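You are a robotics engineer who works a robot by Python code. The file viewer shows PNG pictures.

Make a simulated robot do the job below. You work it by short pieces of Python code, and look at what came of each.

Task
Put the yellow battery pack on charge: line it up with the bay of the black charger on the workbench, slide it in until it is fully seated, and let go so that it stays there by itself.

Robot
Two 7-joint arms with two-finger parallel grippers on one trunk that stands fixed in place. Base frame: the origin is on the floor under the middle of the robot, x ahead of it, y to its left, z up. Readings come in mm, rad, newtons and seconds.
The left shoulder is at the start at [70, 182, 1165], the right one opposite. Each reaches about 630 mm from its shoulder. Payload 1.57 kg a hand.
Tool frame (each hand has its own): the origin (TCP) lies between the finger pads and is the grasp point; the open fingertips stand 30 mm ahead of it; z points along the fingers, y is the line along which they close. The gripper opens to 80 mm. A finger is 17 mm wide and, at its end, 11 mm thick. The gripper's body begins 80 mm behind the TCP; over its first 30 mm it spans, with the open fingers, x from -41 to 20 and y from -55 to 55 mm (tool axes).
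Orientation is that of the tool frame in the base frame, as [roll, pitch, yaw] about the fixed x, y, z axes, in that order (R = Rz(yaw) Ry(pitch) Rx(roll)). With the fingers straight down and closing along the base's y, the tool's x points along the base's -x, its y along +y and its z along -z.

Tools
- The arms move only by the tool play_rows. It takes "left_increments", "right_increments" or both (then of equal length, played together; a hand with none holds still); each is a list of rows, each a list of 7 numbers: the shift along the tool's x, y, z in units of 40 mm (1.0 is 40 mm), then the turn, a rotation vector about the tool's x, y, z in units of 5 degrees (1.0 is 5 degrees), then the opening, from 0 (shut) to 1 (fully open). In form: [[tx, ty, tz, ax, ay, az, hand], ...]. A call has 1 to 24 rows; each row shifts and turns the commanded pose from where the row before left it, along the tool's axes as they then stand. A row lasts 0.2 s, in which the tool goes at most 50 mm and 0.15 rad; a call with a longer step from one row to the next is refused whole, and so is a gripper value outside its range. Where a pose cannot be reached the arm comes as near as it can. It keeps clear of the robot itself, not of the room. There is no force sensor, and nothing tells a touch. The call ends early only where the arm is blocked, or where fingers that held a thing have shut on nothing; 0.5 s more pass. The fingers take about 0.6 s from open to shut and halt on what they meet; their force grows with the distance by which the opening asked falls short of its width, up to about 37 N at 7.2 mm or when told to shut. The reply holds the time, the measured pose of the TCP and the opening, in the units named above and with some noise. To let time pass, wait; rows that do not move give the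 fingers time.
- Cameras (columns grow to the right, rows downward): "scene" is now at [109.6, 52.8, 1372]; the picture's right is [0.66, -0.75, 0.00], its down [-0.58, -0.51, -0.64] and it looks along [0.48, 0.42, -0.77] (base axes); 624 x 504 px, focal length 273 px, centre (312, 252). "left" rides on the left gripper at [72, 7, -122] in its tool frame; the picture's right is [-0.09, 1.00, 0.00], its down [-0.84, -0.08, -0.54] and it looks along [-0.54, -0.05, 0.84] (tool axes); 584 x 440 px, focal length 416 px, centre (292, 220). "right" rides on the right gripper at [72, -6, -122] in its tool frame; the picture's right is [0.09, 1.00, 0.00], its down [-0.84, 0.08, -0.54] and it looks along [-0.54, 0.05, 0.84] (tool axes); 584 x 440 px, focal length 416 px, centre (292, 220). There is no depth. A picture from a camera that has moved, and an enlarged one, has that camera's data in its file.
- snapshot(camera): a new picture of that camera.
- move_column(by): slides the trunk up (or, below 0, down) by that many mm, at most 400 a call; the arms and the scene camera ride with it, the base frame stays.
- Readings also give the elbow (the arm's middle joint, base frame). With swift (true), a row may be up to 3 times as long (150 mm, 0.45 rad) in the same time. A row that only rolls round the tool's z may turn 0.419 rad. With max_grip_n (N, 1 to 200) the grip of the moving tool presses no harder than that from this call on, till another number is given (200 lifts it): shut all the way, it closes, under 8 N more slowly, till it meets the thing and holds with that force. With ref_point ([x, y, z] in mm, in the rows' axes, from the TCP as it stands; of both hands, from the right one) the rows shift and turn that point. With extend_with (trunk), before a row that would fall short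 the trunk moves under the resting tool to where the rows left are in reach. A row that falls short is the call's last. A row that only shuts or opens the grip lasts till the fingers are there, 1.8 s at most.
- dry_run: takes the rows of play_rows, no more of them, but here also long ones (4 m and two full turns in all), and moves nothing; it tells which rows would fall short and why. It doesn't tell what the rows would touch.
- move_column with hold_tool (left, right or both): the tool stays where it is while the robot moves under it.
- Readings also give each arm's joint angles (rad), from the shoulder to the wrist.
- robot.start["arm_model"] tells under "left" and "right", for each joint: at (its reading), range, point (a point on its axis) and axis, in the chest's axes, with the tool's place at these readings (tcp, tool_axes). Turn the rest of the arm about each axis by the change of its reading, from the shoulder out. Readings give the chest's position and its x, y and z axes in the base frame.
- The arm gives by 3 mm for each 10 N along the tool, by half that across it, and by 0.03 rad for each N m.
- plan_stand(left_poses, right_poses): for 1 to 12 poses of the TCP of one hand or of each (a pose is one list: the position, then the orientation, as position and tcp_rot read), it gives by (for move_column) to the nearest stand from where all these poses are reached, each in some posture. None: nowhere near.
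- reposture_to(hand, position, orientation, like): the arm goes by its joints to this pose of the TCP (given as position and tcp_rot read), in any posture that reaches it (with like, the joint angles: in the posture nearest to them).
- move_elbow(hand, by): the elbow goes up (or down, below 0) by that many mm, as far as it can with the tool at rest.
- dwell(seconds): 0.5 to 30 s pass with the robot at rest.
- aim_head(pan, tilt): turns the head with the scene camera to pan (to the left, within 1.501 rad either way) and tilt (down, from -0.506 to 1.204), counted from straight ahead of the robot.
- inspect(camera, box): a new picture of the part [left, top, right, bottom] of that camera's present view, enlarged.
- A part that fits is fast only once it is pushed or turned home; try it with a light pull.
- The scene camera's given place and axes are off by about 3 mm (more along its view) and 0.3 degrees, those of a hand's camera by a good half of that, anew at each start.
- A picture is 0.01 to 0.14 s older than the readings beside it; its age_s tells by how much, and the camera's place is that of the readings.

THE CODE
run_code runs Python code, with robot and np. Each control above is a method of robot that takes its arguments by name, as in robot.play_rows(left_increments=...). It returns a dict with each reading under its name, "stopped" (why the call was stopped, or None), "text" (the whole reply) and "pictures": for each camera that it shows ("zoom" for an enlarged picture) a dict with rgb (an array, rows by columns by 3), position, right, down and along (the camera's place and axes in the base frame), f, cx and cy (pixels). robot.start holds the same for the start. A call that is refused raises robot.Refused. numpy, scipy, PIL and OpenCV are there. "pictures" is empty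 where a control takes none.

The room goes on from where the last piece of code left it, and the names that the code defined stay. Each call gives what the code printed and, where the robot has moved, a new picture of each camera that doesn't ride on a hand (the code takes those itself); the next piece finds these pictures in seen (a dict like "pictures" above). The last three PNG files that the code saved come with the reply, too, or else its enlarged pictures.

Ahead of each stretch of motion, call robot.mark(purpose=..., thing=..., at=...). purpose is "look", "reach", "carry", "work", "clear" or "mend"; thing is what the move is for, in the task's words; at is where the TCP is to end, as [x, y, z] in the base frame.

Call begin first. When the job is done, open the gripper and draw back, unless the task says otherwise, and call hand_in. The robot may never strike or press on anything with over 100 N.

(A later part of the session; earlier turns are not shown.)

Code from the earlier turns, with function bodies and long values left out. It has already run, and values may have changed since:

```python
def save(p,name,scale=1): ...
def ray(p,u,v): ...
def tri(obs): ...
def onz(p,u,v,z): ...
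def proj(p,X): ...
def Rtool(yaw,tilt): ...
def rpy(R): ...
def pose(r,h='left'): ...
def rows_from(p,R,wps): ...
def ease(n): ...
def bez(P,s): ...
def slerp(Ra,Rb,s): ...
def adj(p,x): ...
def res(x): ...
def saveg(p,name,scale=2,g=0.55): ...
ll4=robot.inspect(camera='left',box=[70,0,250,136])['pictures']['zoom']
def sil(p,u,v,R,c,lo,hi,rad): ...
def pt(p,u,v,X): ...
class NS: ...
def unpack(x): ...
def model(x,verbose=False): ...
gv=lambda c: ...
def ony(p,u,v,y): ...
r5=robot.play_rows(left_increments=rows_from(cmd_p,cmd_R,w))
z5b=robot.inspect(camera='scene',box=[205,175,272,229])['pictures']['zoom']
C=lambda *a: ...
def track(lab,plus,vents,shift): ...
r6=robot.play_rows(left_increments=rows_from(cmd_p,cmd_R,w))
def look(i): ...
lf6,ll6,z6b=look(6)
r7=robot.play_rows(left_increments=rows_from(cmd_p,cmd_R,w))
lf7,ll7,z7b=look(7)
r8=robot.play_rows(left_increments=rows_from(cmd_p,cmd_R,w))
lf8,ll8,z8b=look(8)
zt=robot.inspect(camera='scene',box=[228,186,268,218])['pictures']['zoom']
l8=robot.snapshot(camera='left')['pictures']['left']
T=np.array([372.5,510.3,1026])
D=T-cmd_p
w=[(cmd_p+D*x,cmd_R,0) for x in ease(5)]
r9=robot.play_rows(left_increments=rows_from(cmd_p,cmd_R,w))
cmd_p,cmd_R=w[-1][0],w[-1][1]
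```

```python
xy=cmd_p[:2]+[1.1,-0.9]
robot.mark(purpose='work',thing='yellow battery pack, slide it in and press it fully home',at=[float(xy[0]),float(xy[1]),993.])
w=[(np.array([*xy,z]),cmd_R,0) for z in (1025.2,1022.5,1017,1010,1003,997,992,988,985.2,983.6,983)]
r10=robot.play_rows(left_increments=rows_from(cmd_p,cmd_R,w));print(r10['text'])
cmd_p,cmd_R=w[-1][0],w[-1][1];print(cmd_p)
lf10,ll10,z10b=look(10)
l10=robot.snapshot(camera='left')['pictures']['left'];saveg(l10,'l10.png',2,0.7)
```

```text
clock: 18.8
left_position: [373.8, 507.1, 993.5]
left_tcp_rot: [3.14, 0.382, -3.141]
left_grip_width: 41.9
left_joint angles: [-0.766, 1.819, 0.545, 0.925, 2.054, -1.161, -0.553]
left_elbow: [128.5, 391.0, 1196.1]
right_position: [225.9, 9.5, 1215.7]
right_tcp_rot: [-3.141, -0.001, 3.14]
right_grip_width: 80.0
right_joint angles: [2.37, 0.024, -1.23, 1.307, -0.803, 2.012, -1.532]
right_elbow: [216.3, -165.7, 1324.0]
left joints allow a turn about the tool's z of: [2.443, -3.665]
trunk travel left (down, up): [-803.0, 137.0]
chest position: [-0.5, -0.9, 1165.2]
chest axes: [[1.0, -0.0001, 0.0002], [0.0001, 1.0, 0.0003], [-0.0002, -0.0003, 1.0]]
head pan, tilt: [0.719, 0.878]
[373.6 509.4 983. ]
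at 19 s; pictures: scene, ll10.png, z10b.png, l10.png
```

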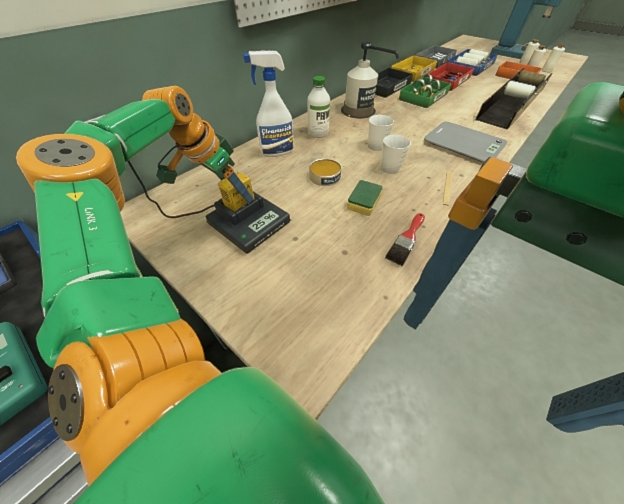

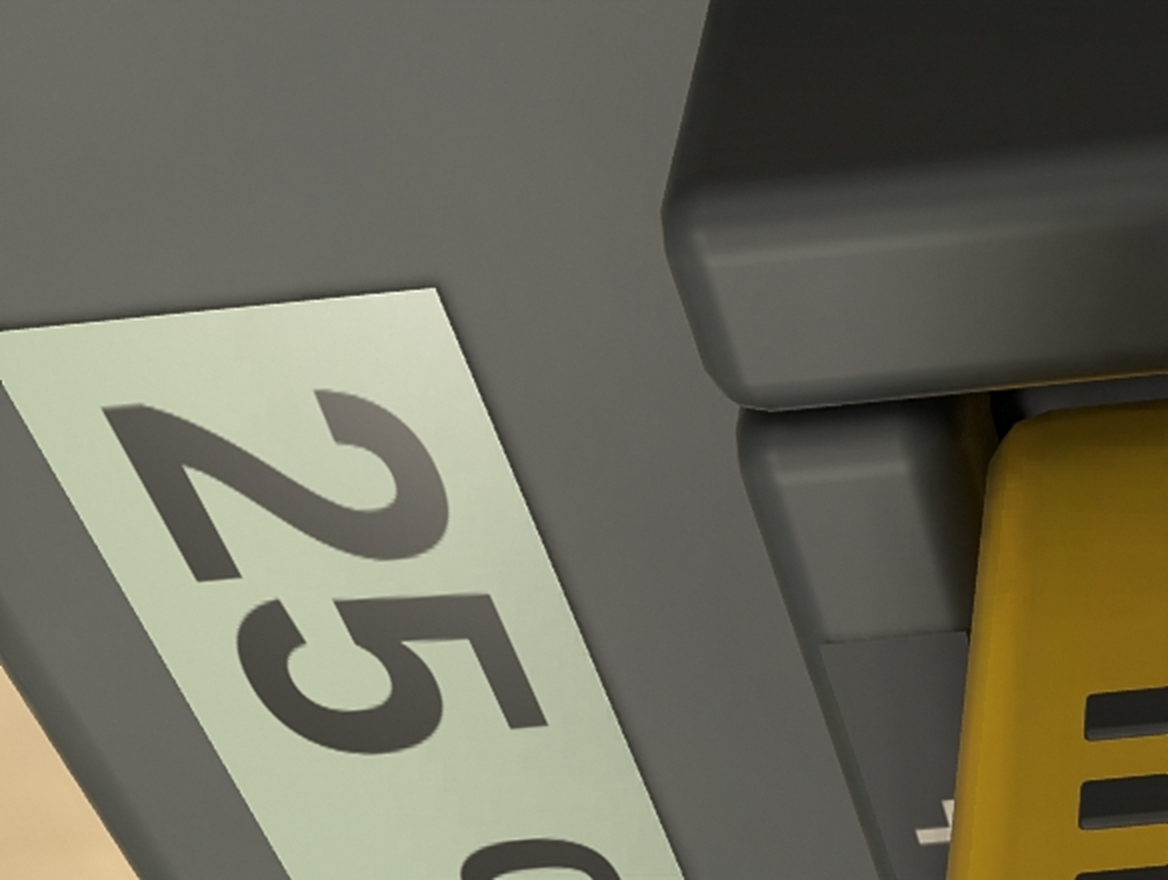

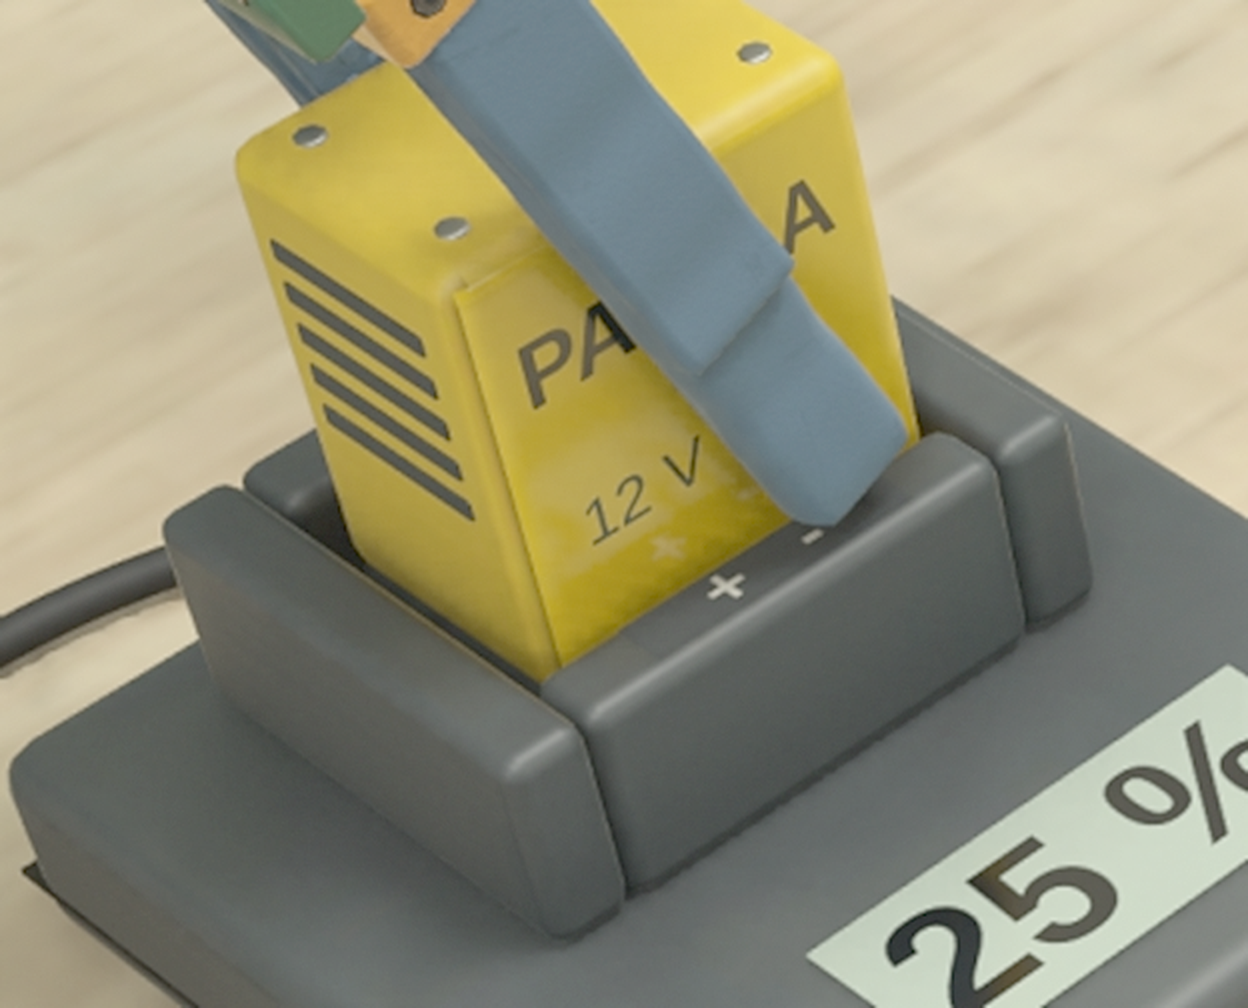

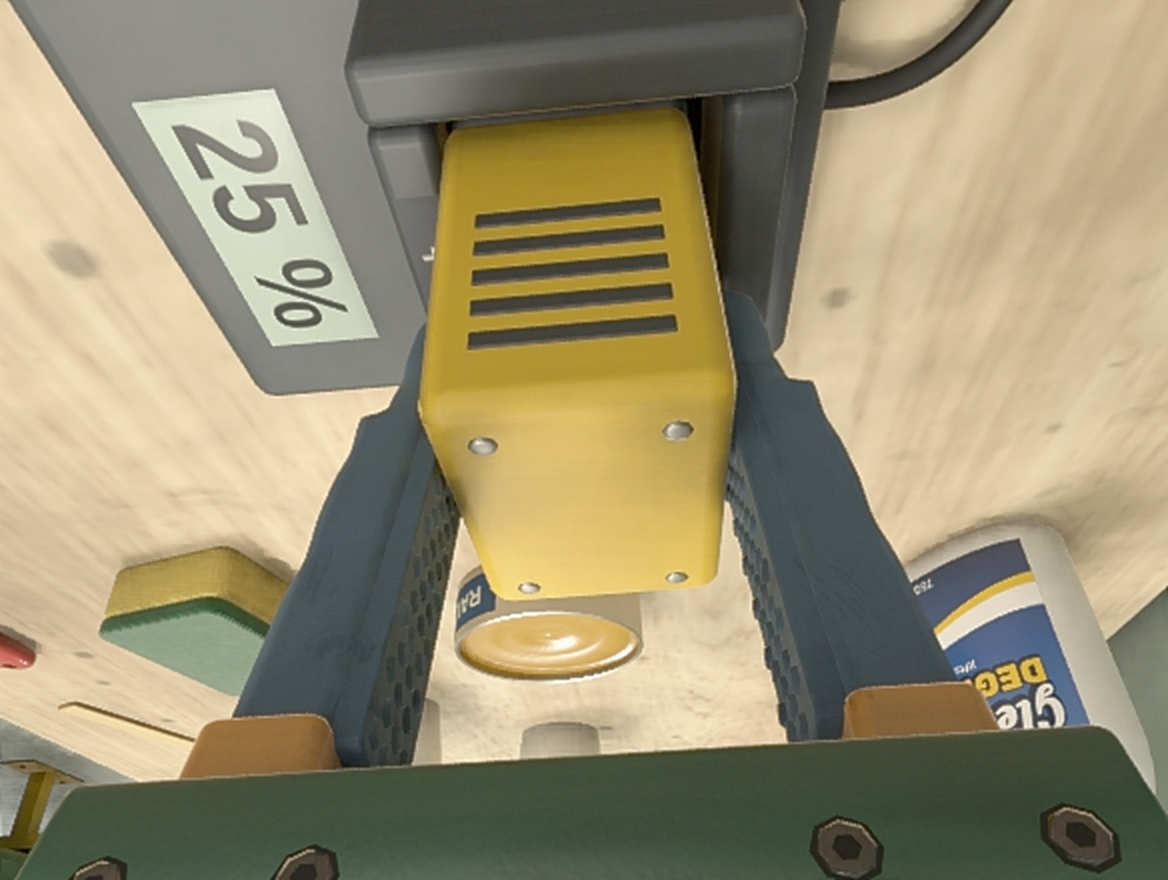

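```python
def toll(u,v): return (2*((u/2-292)*ll4['f']/416.2+ll4['cx']),2*((v/2-220)*ll4['f']/416.2+ll4['cy']))
print(toll(274,89))
track([(436,288),toll(379,338),toll(274,346),toll(131,103)],None,[(475,523),(327,423)],(6,-1))
track([(371,281),toll(361,336),toll(255,345),toll(112,99)],(886,824),[(441,499),(293,401)],(-4,1))
zt=robot.inspect(camera='scene',box=[228,186,268,218])['pictures']['zoom'];saveg(zt,'zt.png',1.5)
lt=robot.inspect(camera='left',box=[330,110,420,180])['pictures']['zoom'];saveg(lt,'lt.png',1.5)
```

```text
(435.2062469966362, 287.9522345026428)
battery - bay [ 1.26 -2.56 -0.97] angles [-0.32 -0.18 -0.02] 0.136041191484793
battery - bay [0.72 1.82 0.58] angles [0.05 0.27 0.63] 0.12900944319744667
at 19 s; pictures: zt.png, lt.png
```

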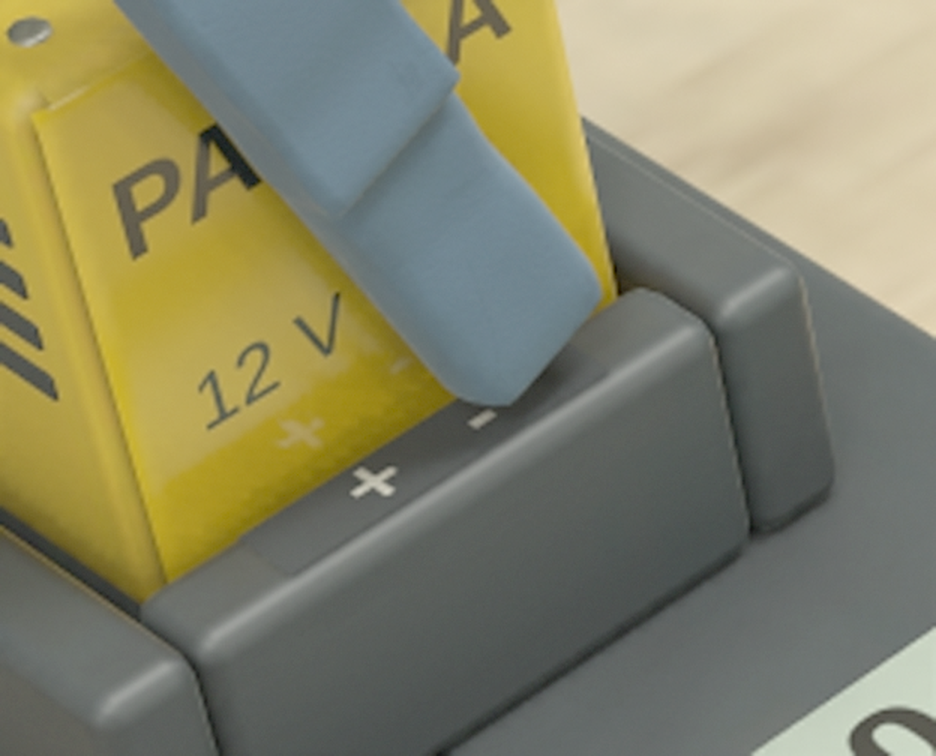

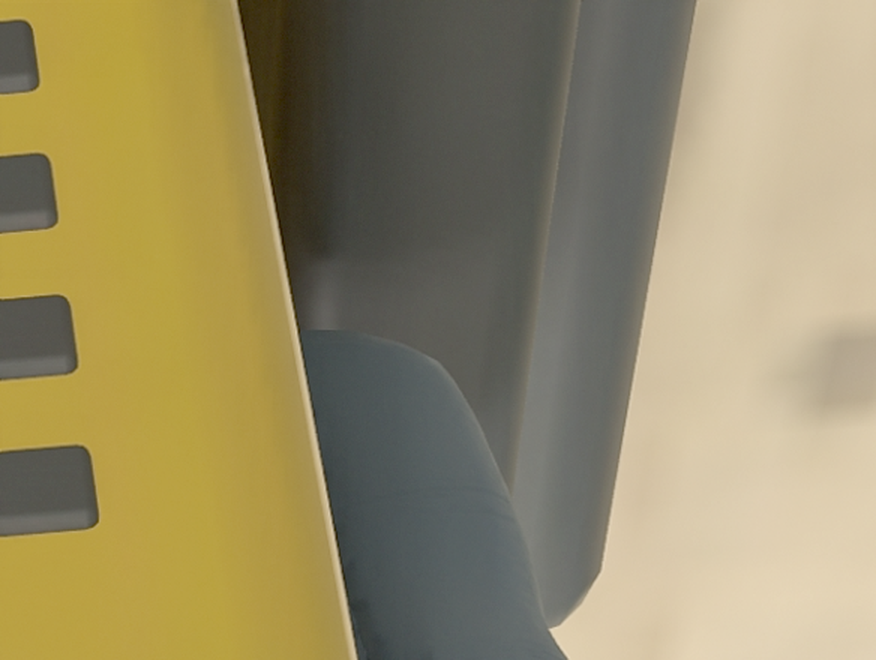

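```python
E=np.array([322,488,1108.])
a=np.array([373.2,509.7,992.6])
w=[(cmd_p+(a-cmd_p)*x,cmd_R,0) for x in ease(3)]
w+=[(a,cmd_R,0.85)]
w+=[(q,cmd_R,0.85+0.15*x) for q,x in zip(bez([a,a+[-18,0,70],a+[-26,0,92],E],ease(7)),ease(7))]
rows=rows_from(cmd_p,cmd_R,w)
print(np.array([x[0] for x in w]))
d=robot.dry_run(left_increments=rows);print(d['text'])
if 'every row' in d['text']:
    robot.mark(purpose='clear',thing='yellow battery pack',at=[float(x) for x in E])
    r11=robot.play_rows(left_increments=rows);print(r11['text'])
    cmd_p,cmd_R=w[-1][0],w[-1][1]
    z11b=robot.inspect(camera='scene',box=[205,175,272,229])['pictures']['zoom'];saveg(z11b,'z11b.png')
    z11=robot.inspect(camera='scene',box=[170,130,310,260])['pictures']['zoom'];save(z11,'z11.png',1.5)
    l11=robot.snapshot(camera='left')['pictures']['left'];saveg(l11,'l11.png',2,0.8)
```

```text
[[ 373.5   509.48  985.4 ]
 [ 373.3   509.62  990.2 ]
 [ 373.2   509.7   992.6 ]
 [ 373.2   509.7   992.6 ]
 [ 371.56  509.7   998.94]
 [ 366.87  509.66 1016.69]
 [ 359.53  509.19 1042.17]
 [ 349.46  506.67 1069.69]
 [ 336.77  499.65 1091.76]
 [ 326.03  491.41 1104.12]
 [ 322.    488.   1108.  ]]
every row is in reach
clock: 22.2
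left_position: [321.6, 488.0, 1107.1]
left_tcp_rot: [3.141, 0.376, -3.137]
left_grip_width: 77.8
left_joint angles: [-0.042, 1.693, 0.578, 1.168, 1.609, -1.756, -0.339]
left_elbow: [89.1, 396.9, 1201.2]
right_position: [227.5, 11.5, 1218.3]
right_tcp_rot: [-3.139, -0.001, 3.141]
right_grip_width: 80.0
right_joint angles: [2.372, 0.03, -1.229, 1.312, -0.801, 2.014, -1.531]
right_elbow: [215.7, -168.7, 1327.3]
left joints allow a turn about the tool's z of: [2.618, -3.316]
trunk travel left (down, up): [-803.0, 137.0]
chest position: [0.6, 2.4, 1164.2]
chest axes: [[1.0, 0.0, -0.0016], [0.0, 1.0, -0.0024], [0.0016, 0.0024, 1.0]]
head pan, tilt: [0.719, 0.878]
at 22 s; pictures: scene, z11b.png, z11.png, l11.png
```

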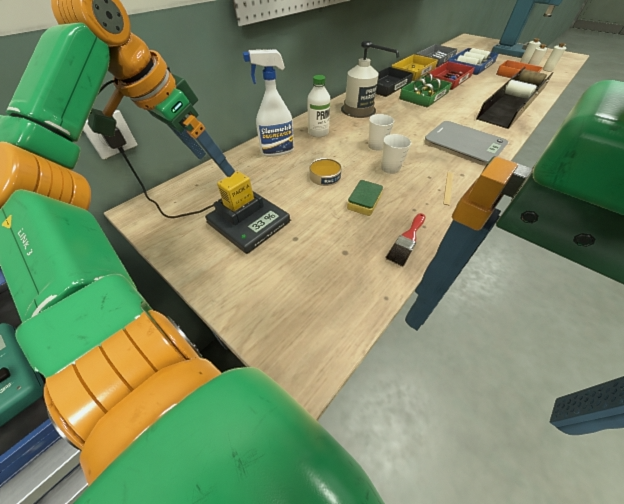

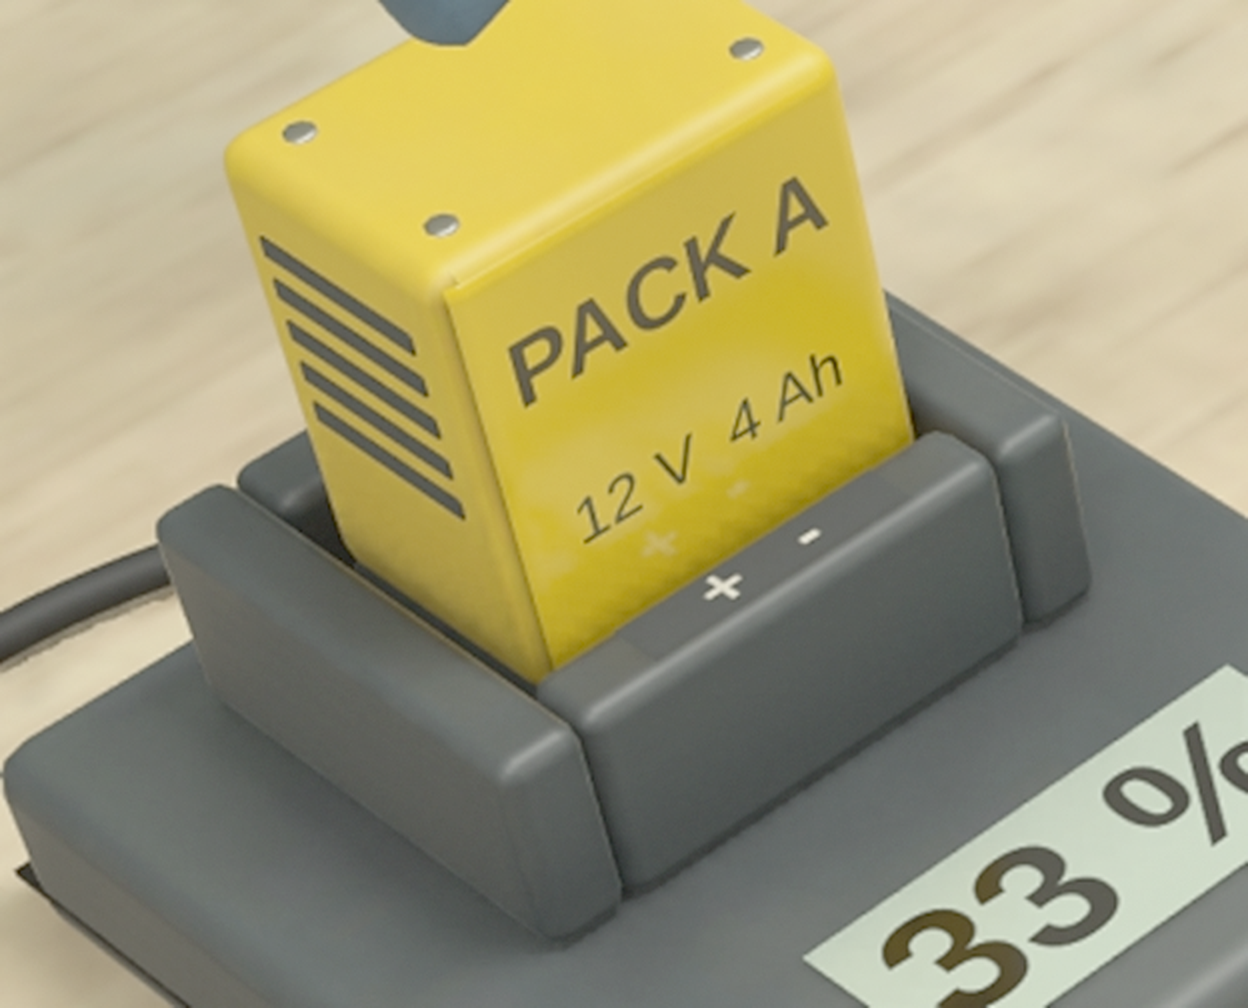

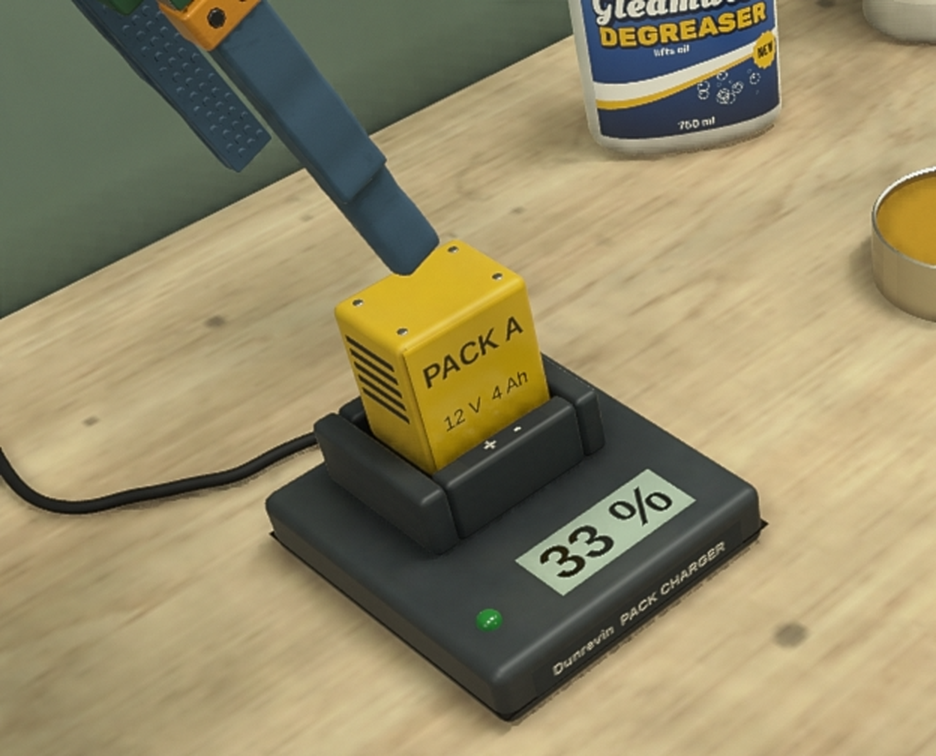

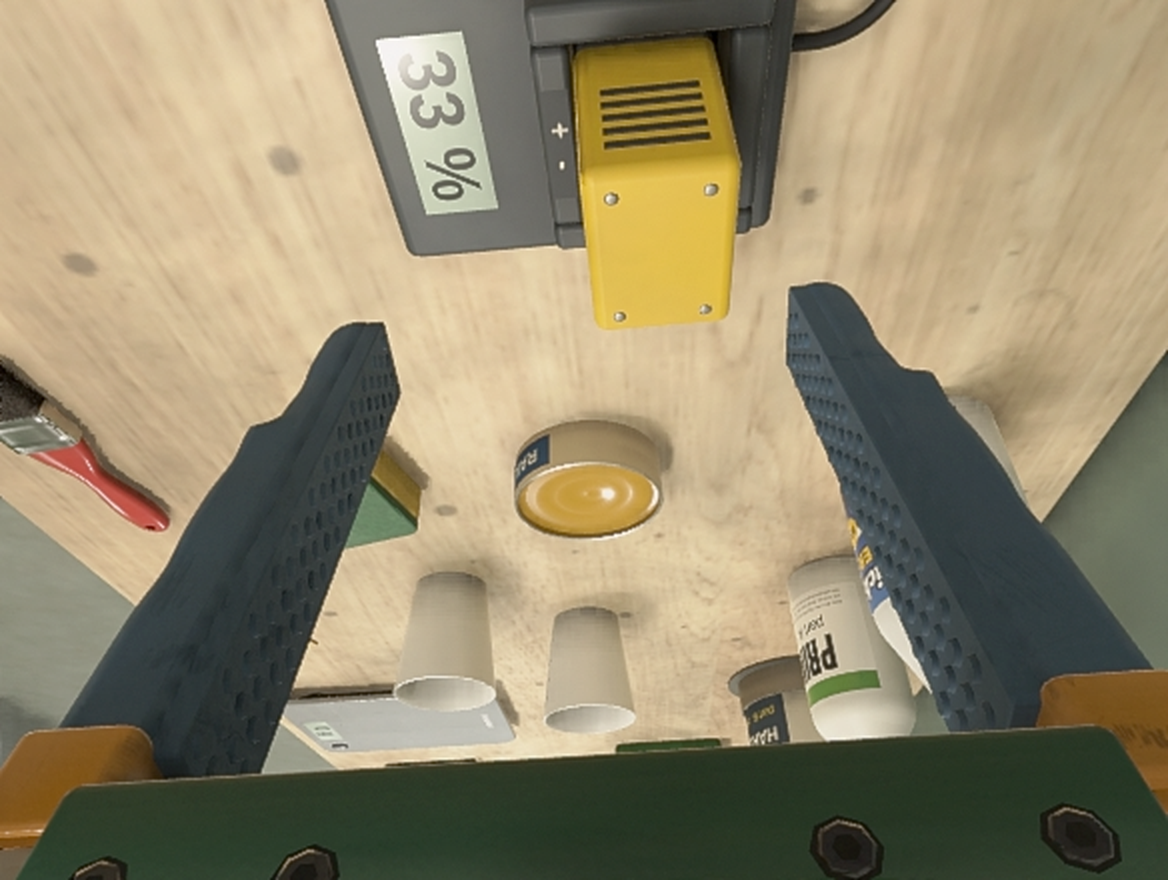

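```python
robot.dwell(seconds=1.5)
z12=robot.inspect(camera='scene',box=[170,130,310,260])['pictures']['zoom'];save(z12,'z12.png',1.5)
```

```text
at 24 s; pictures: scene, z12.png
```

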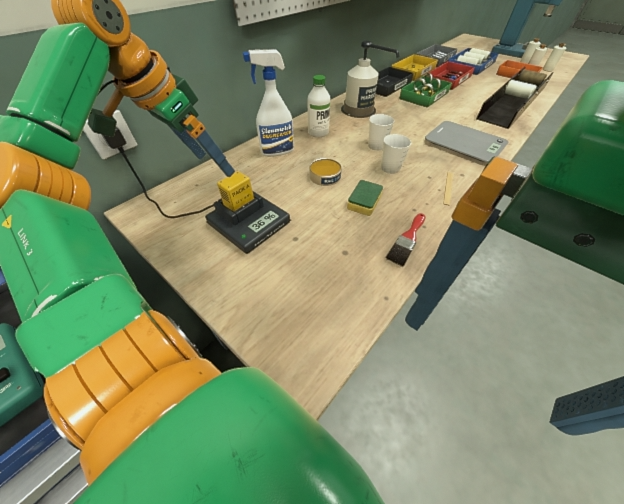

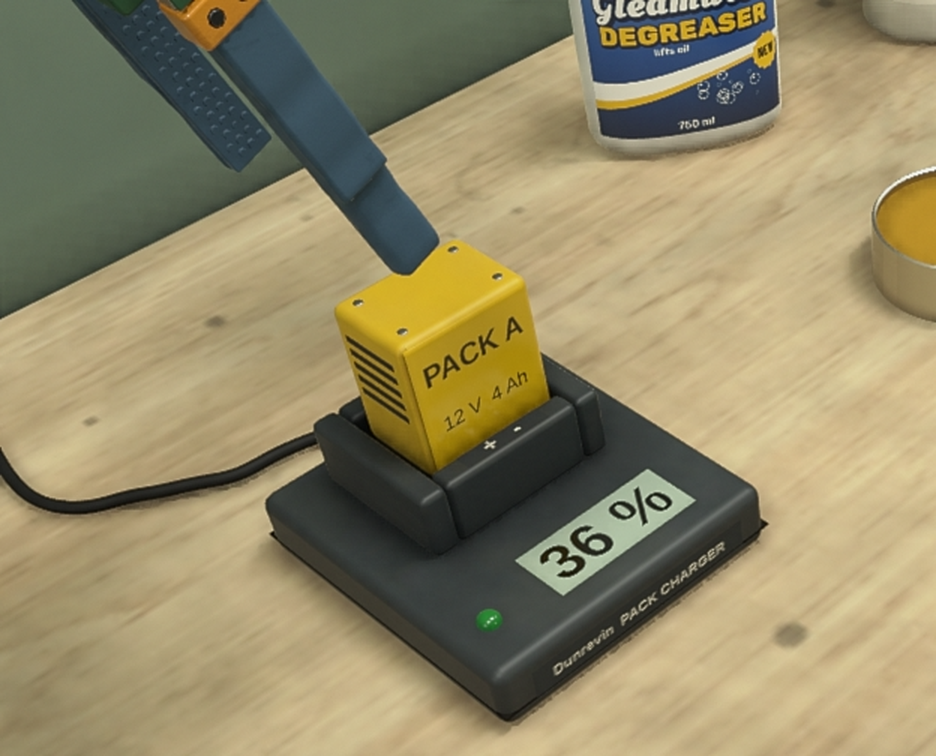

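Request:
hand_in()

```text
Handed in.
```

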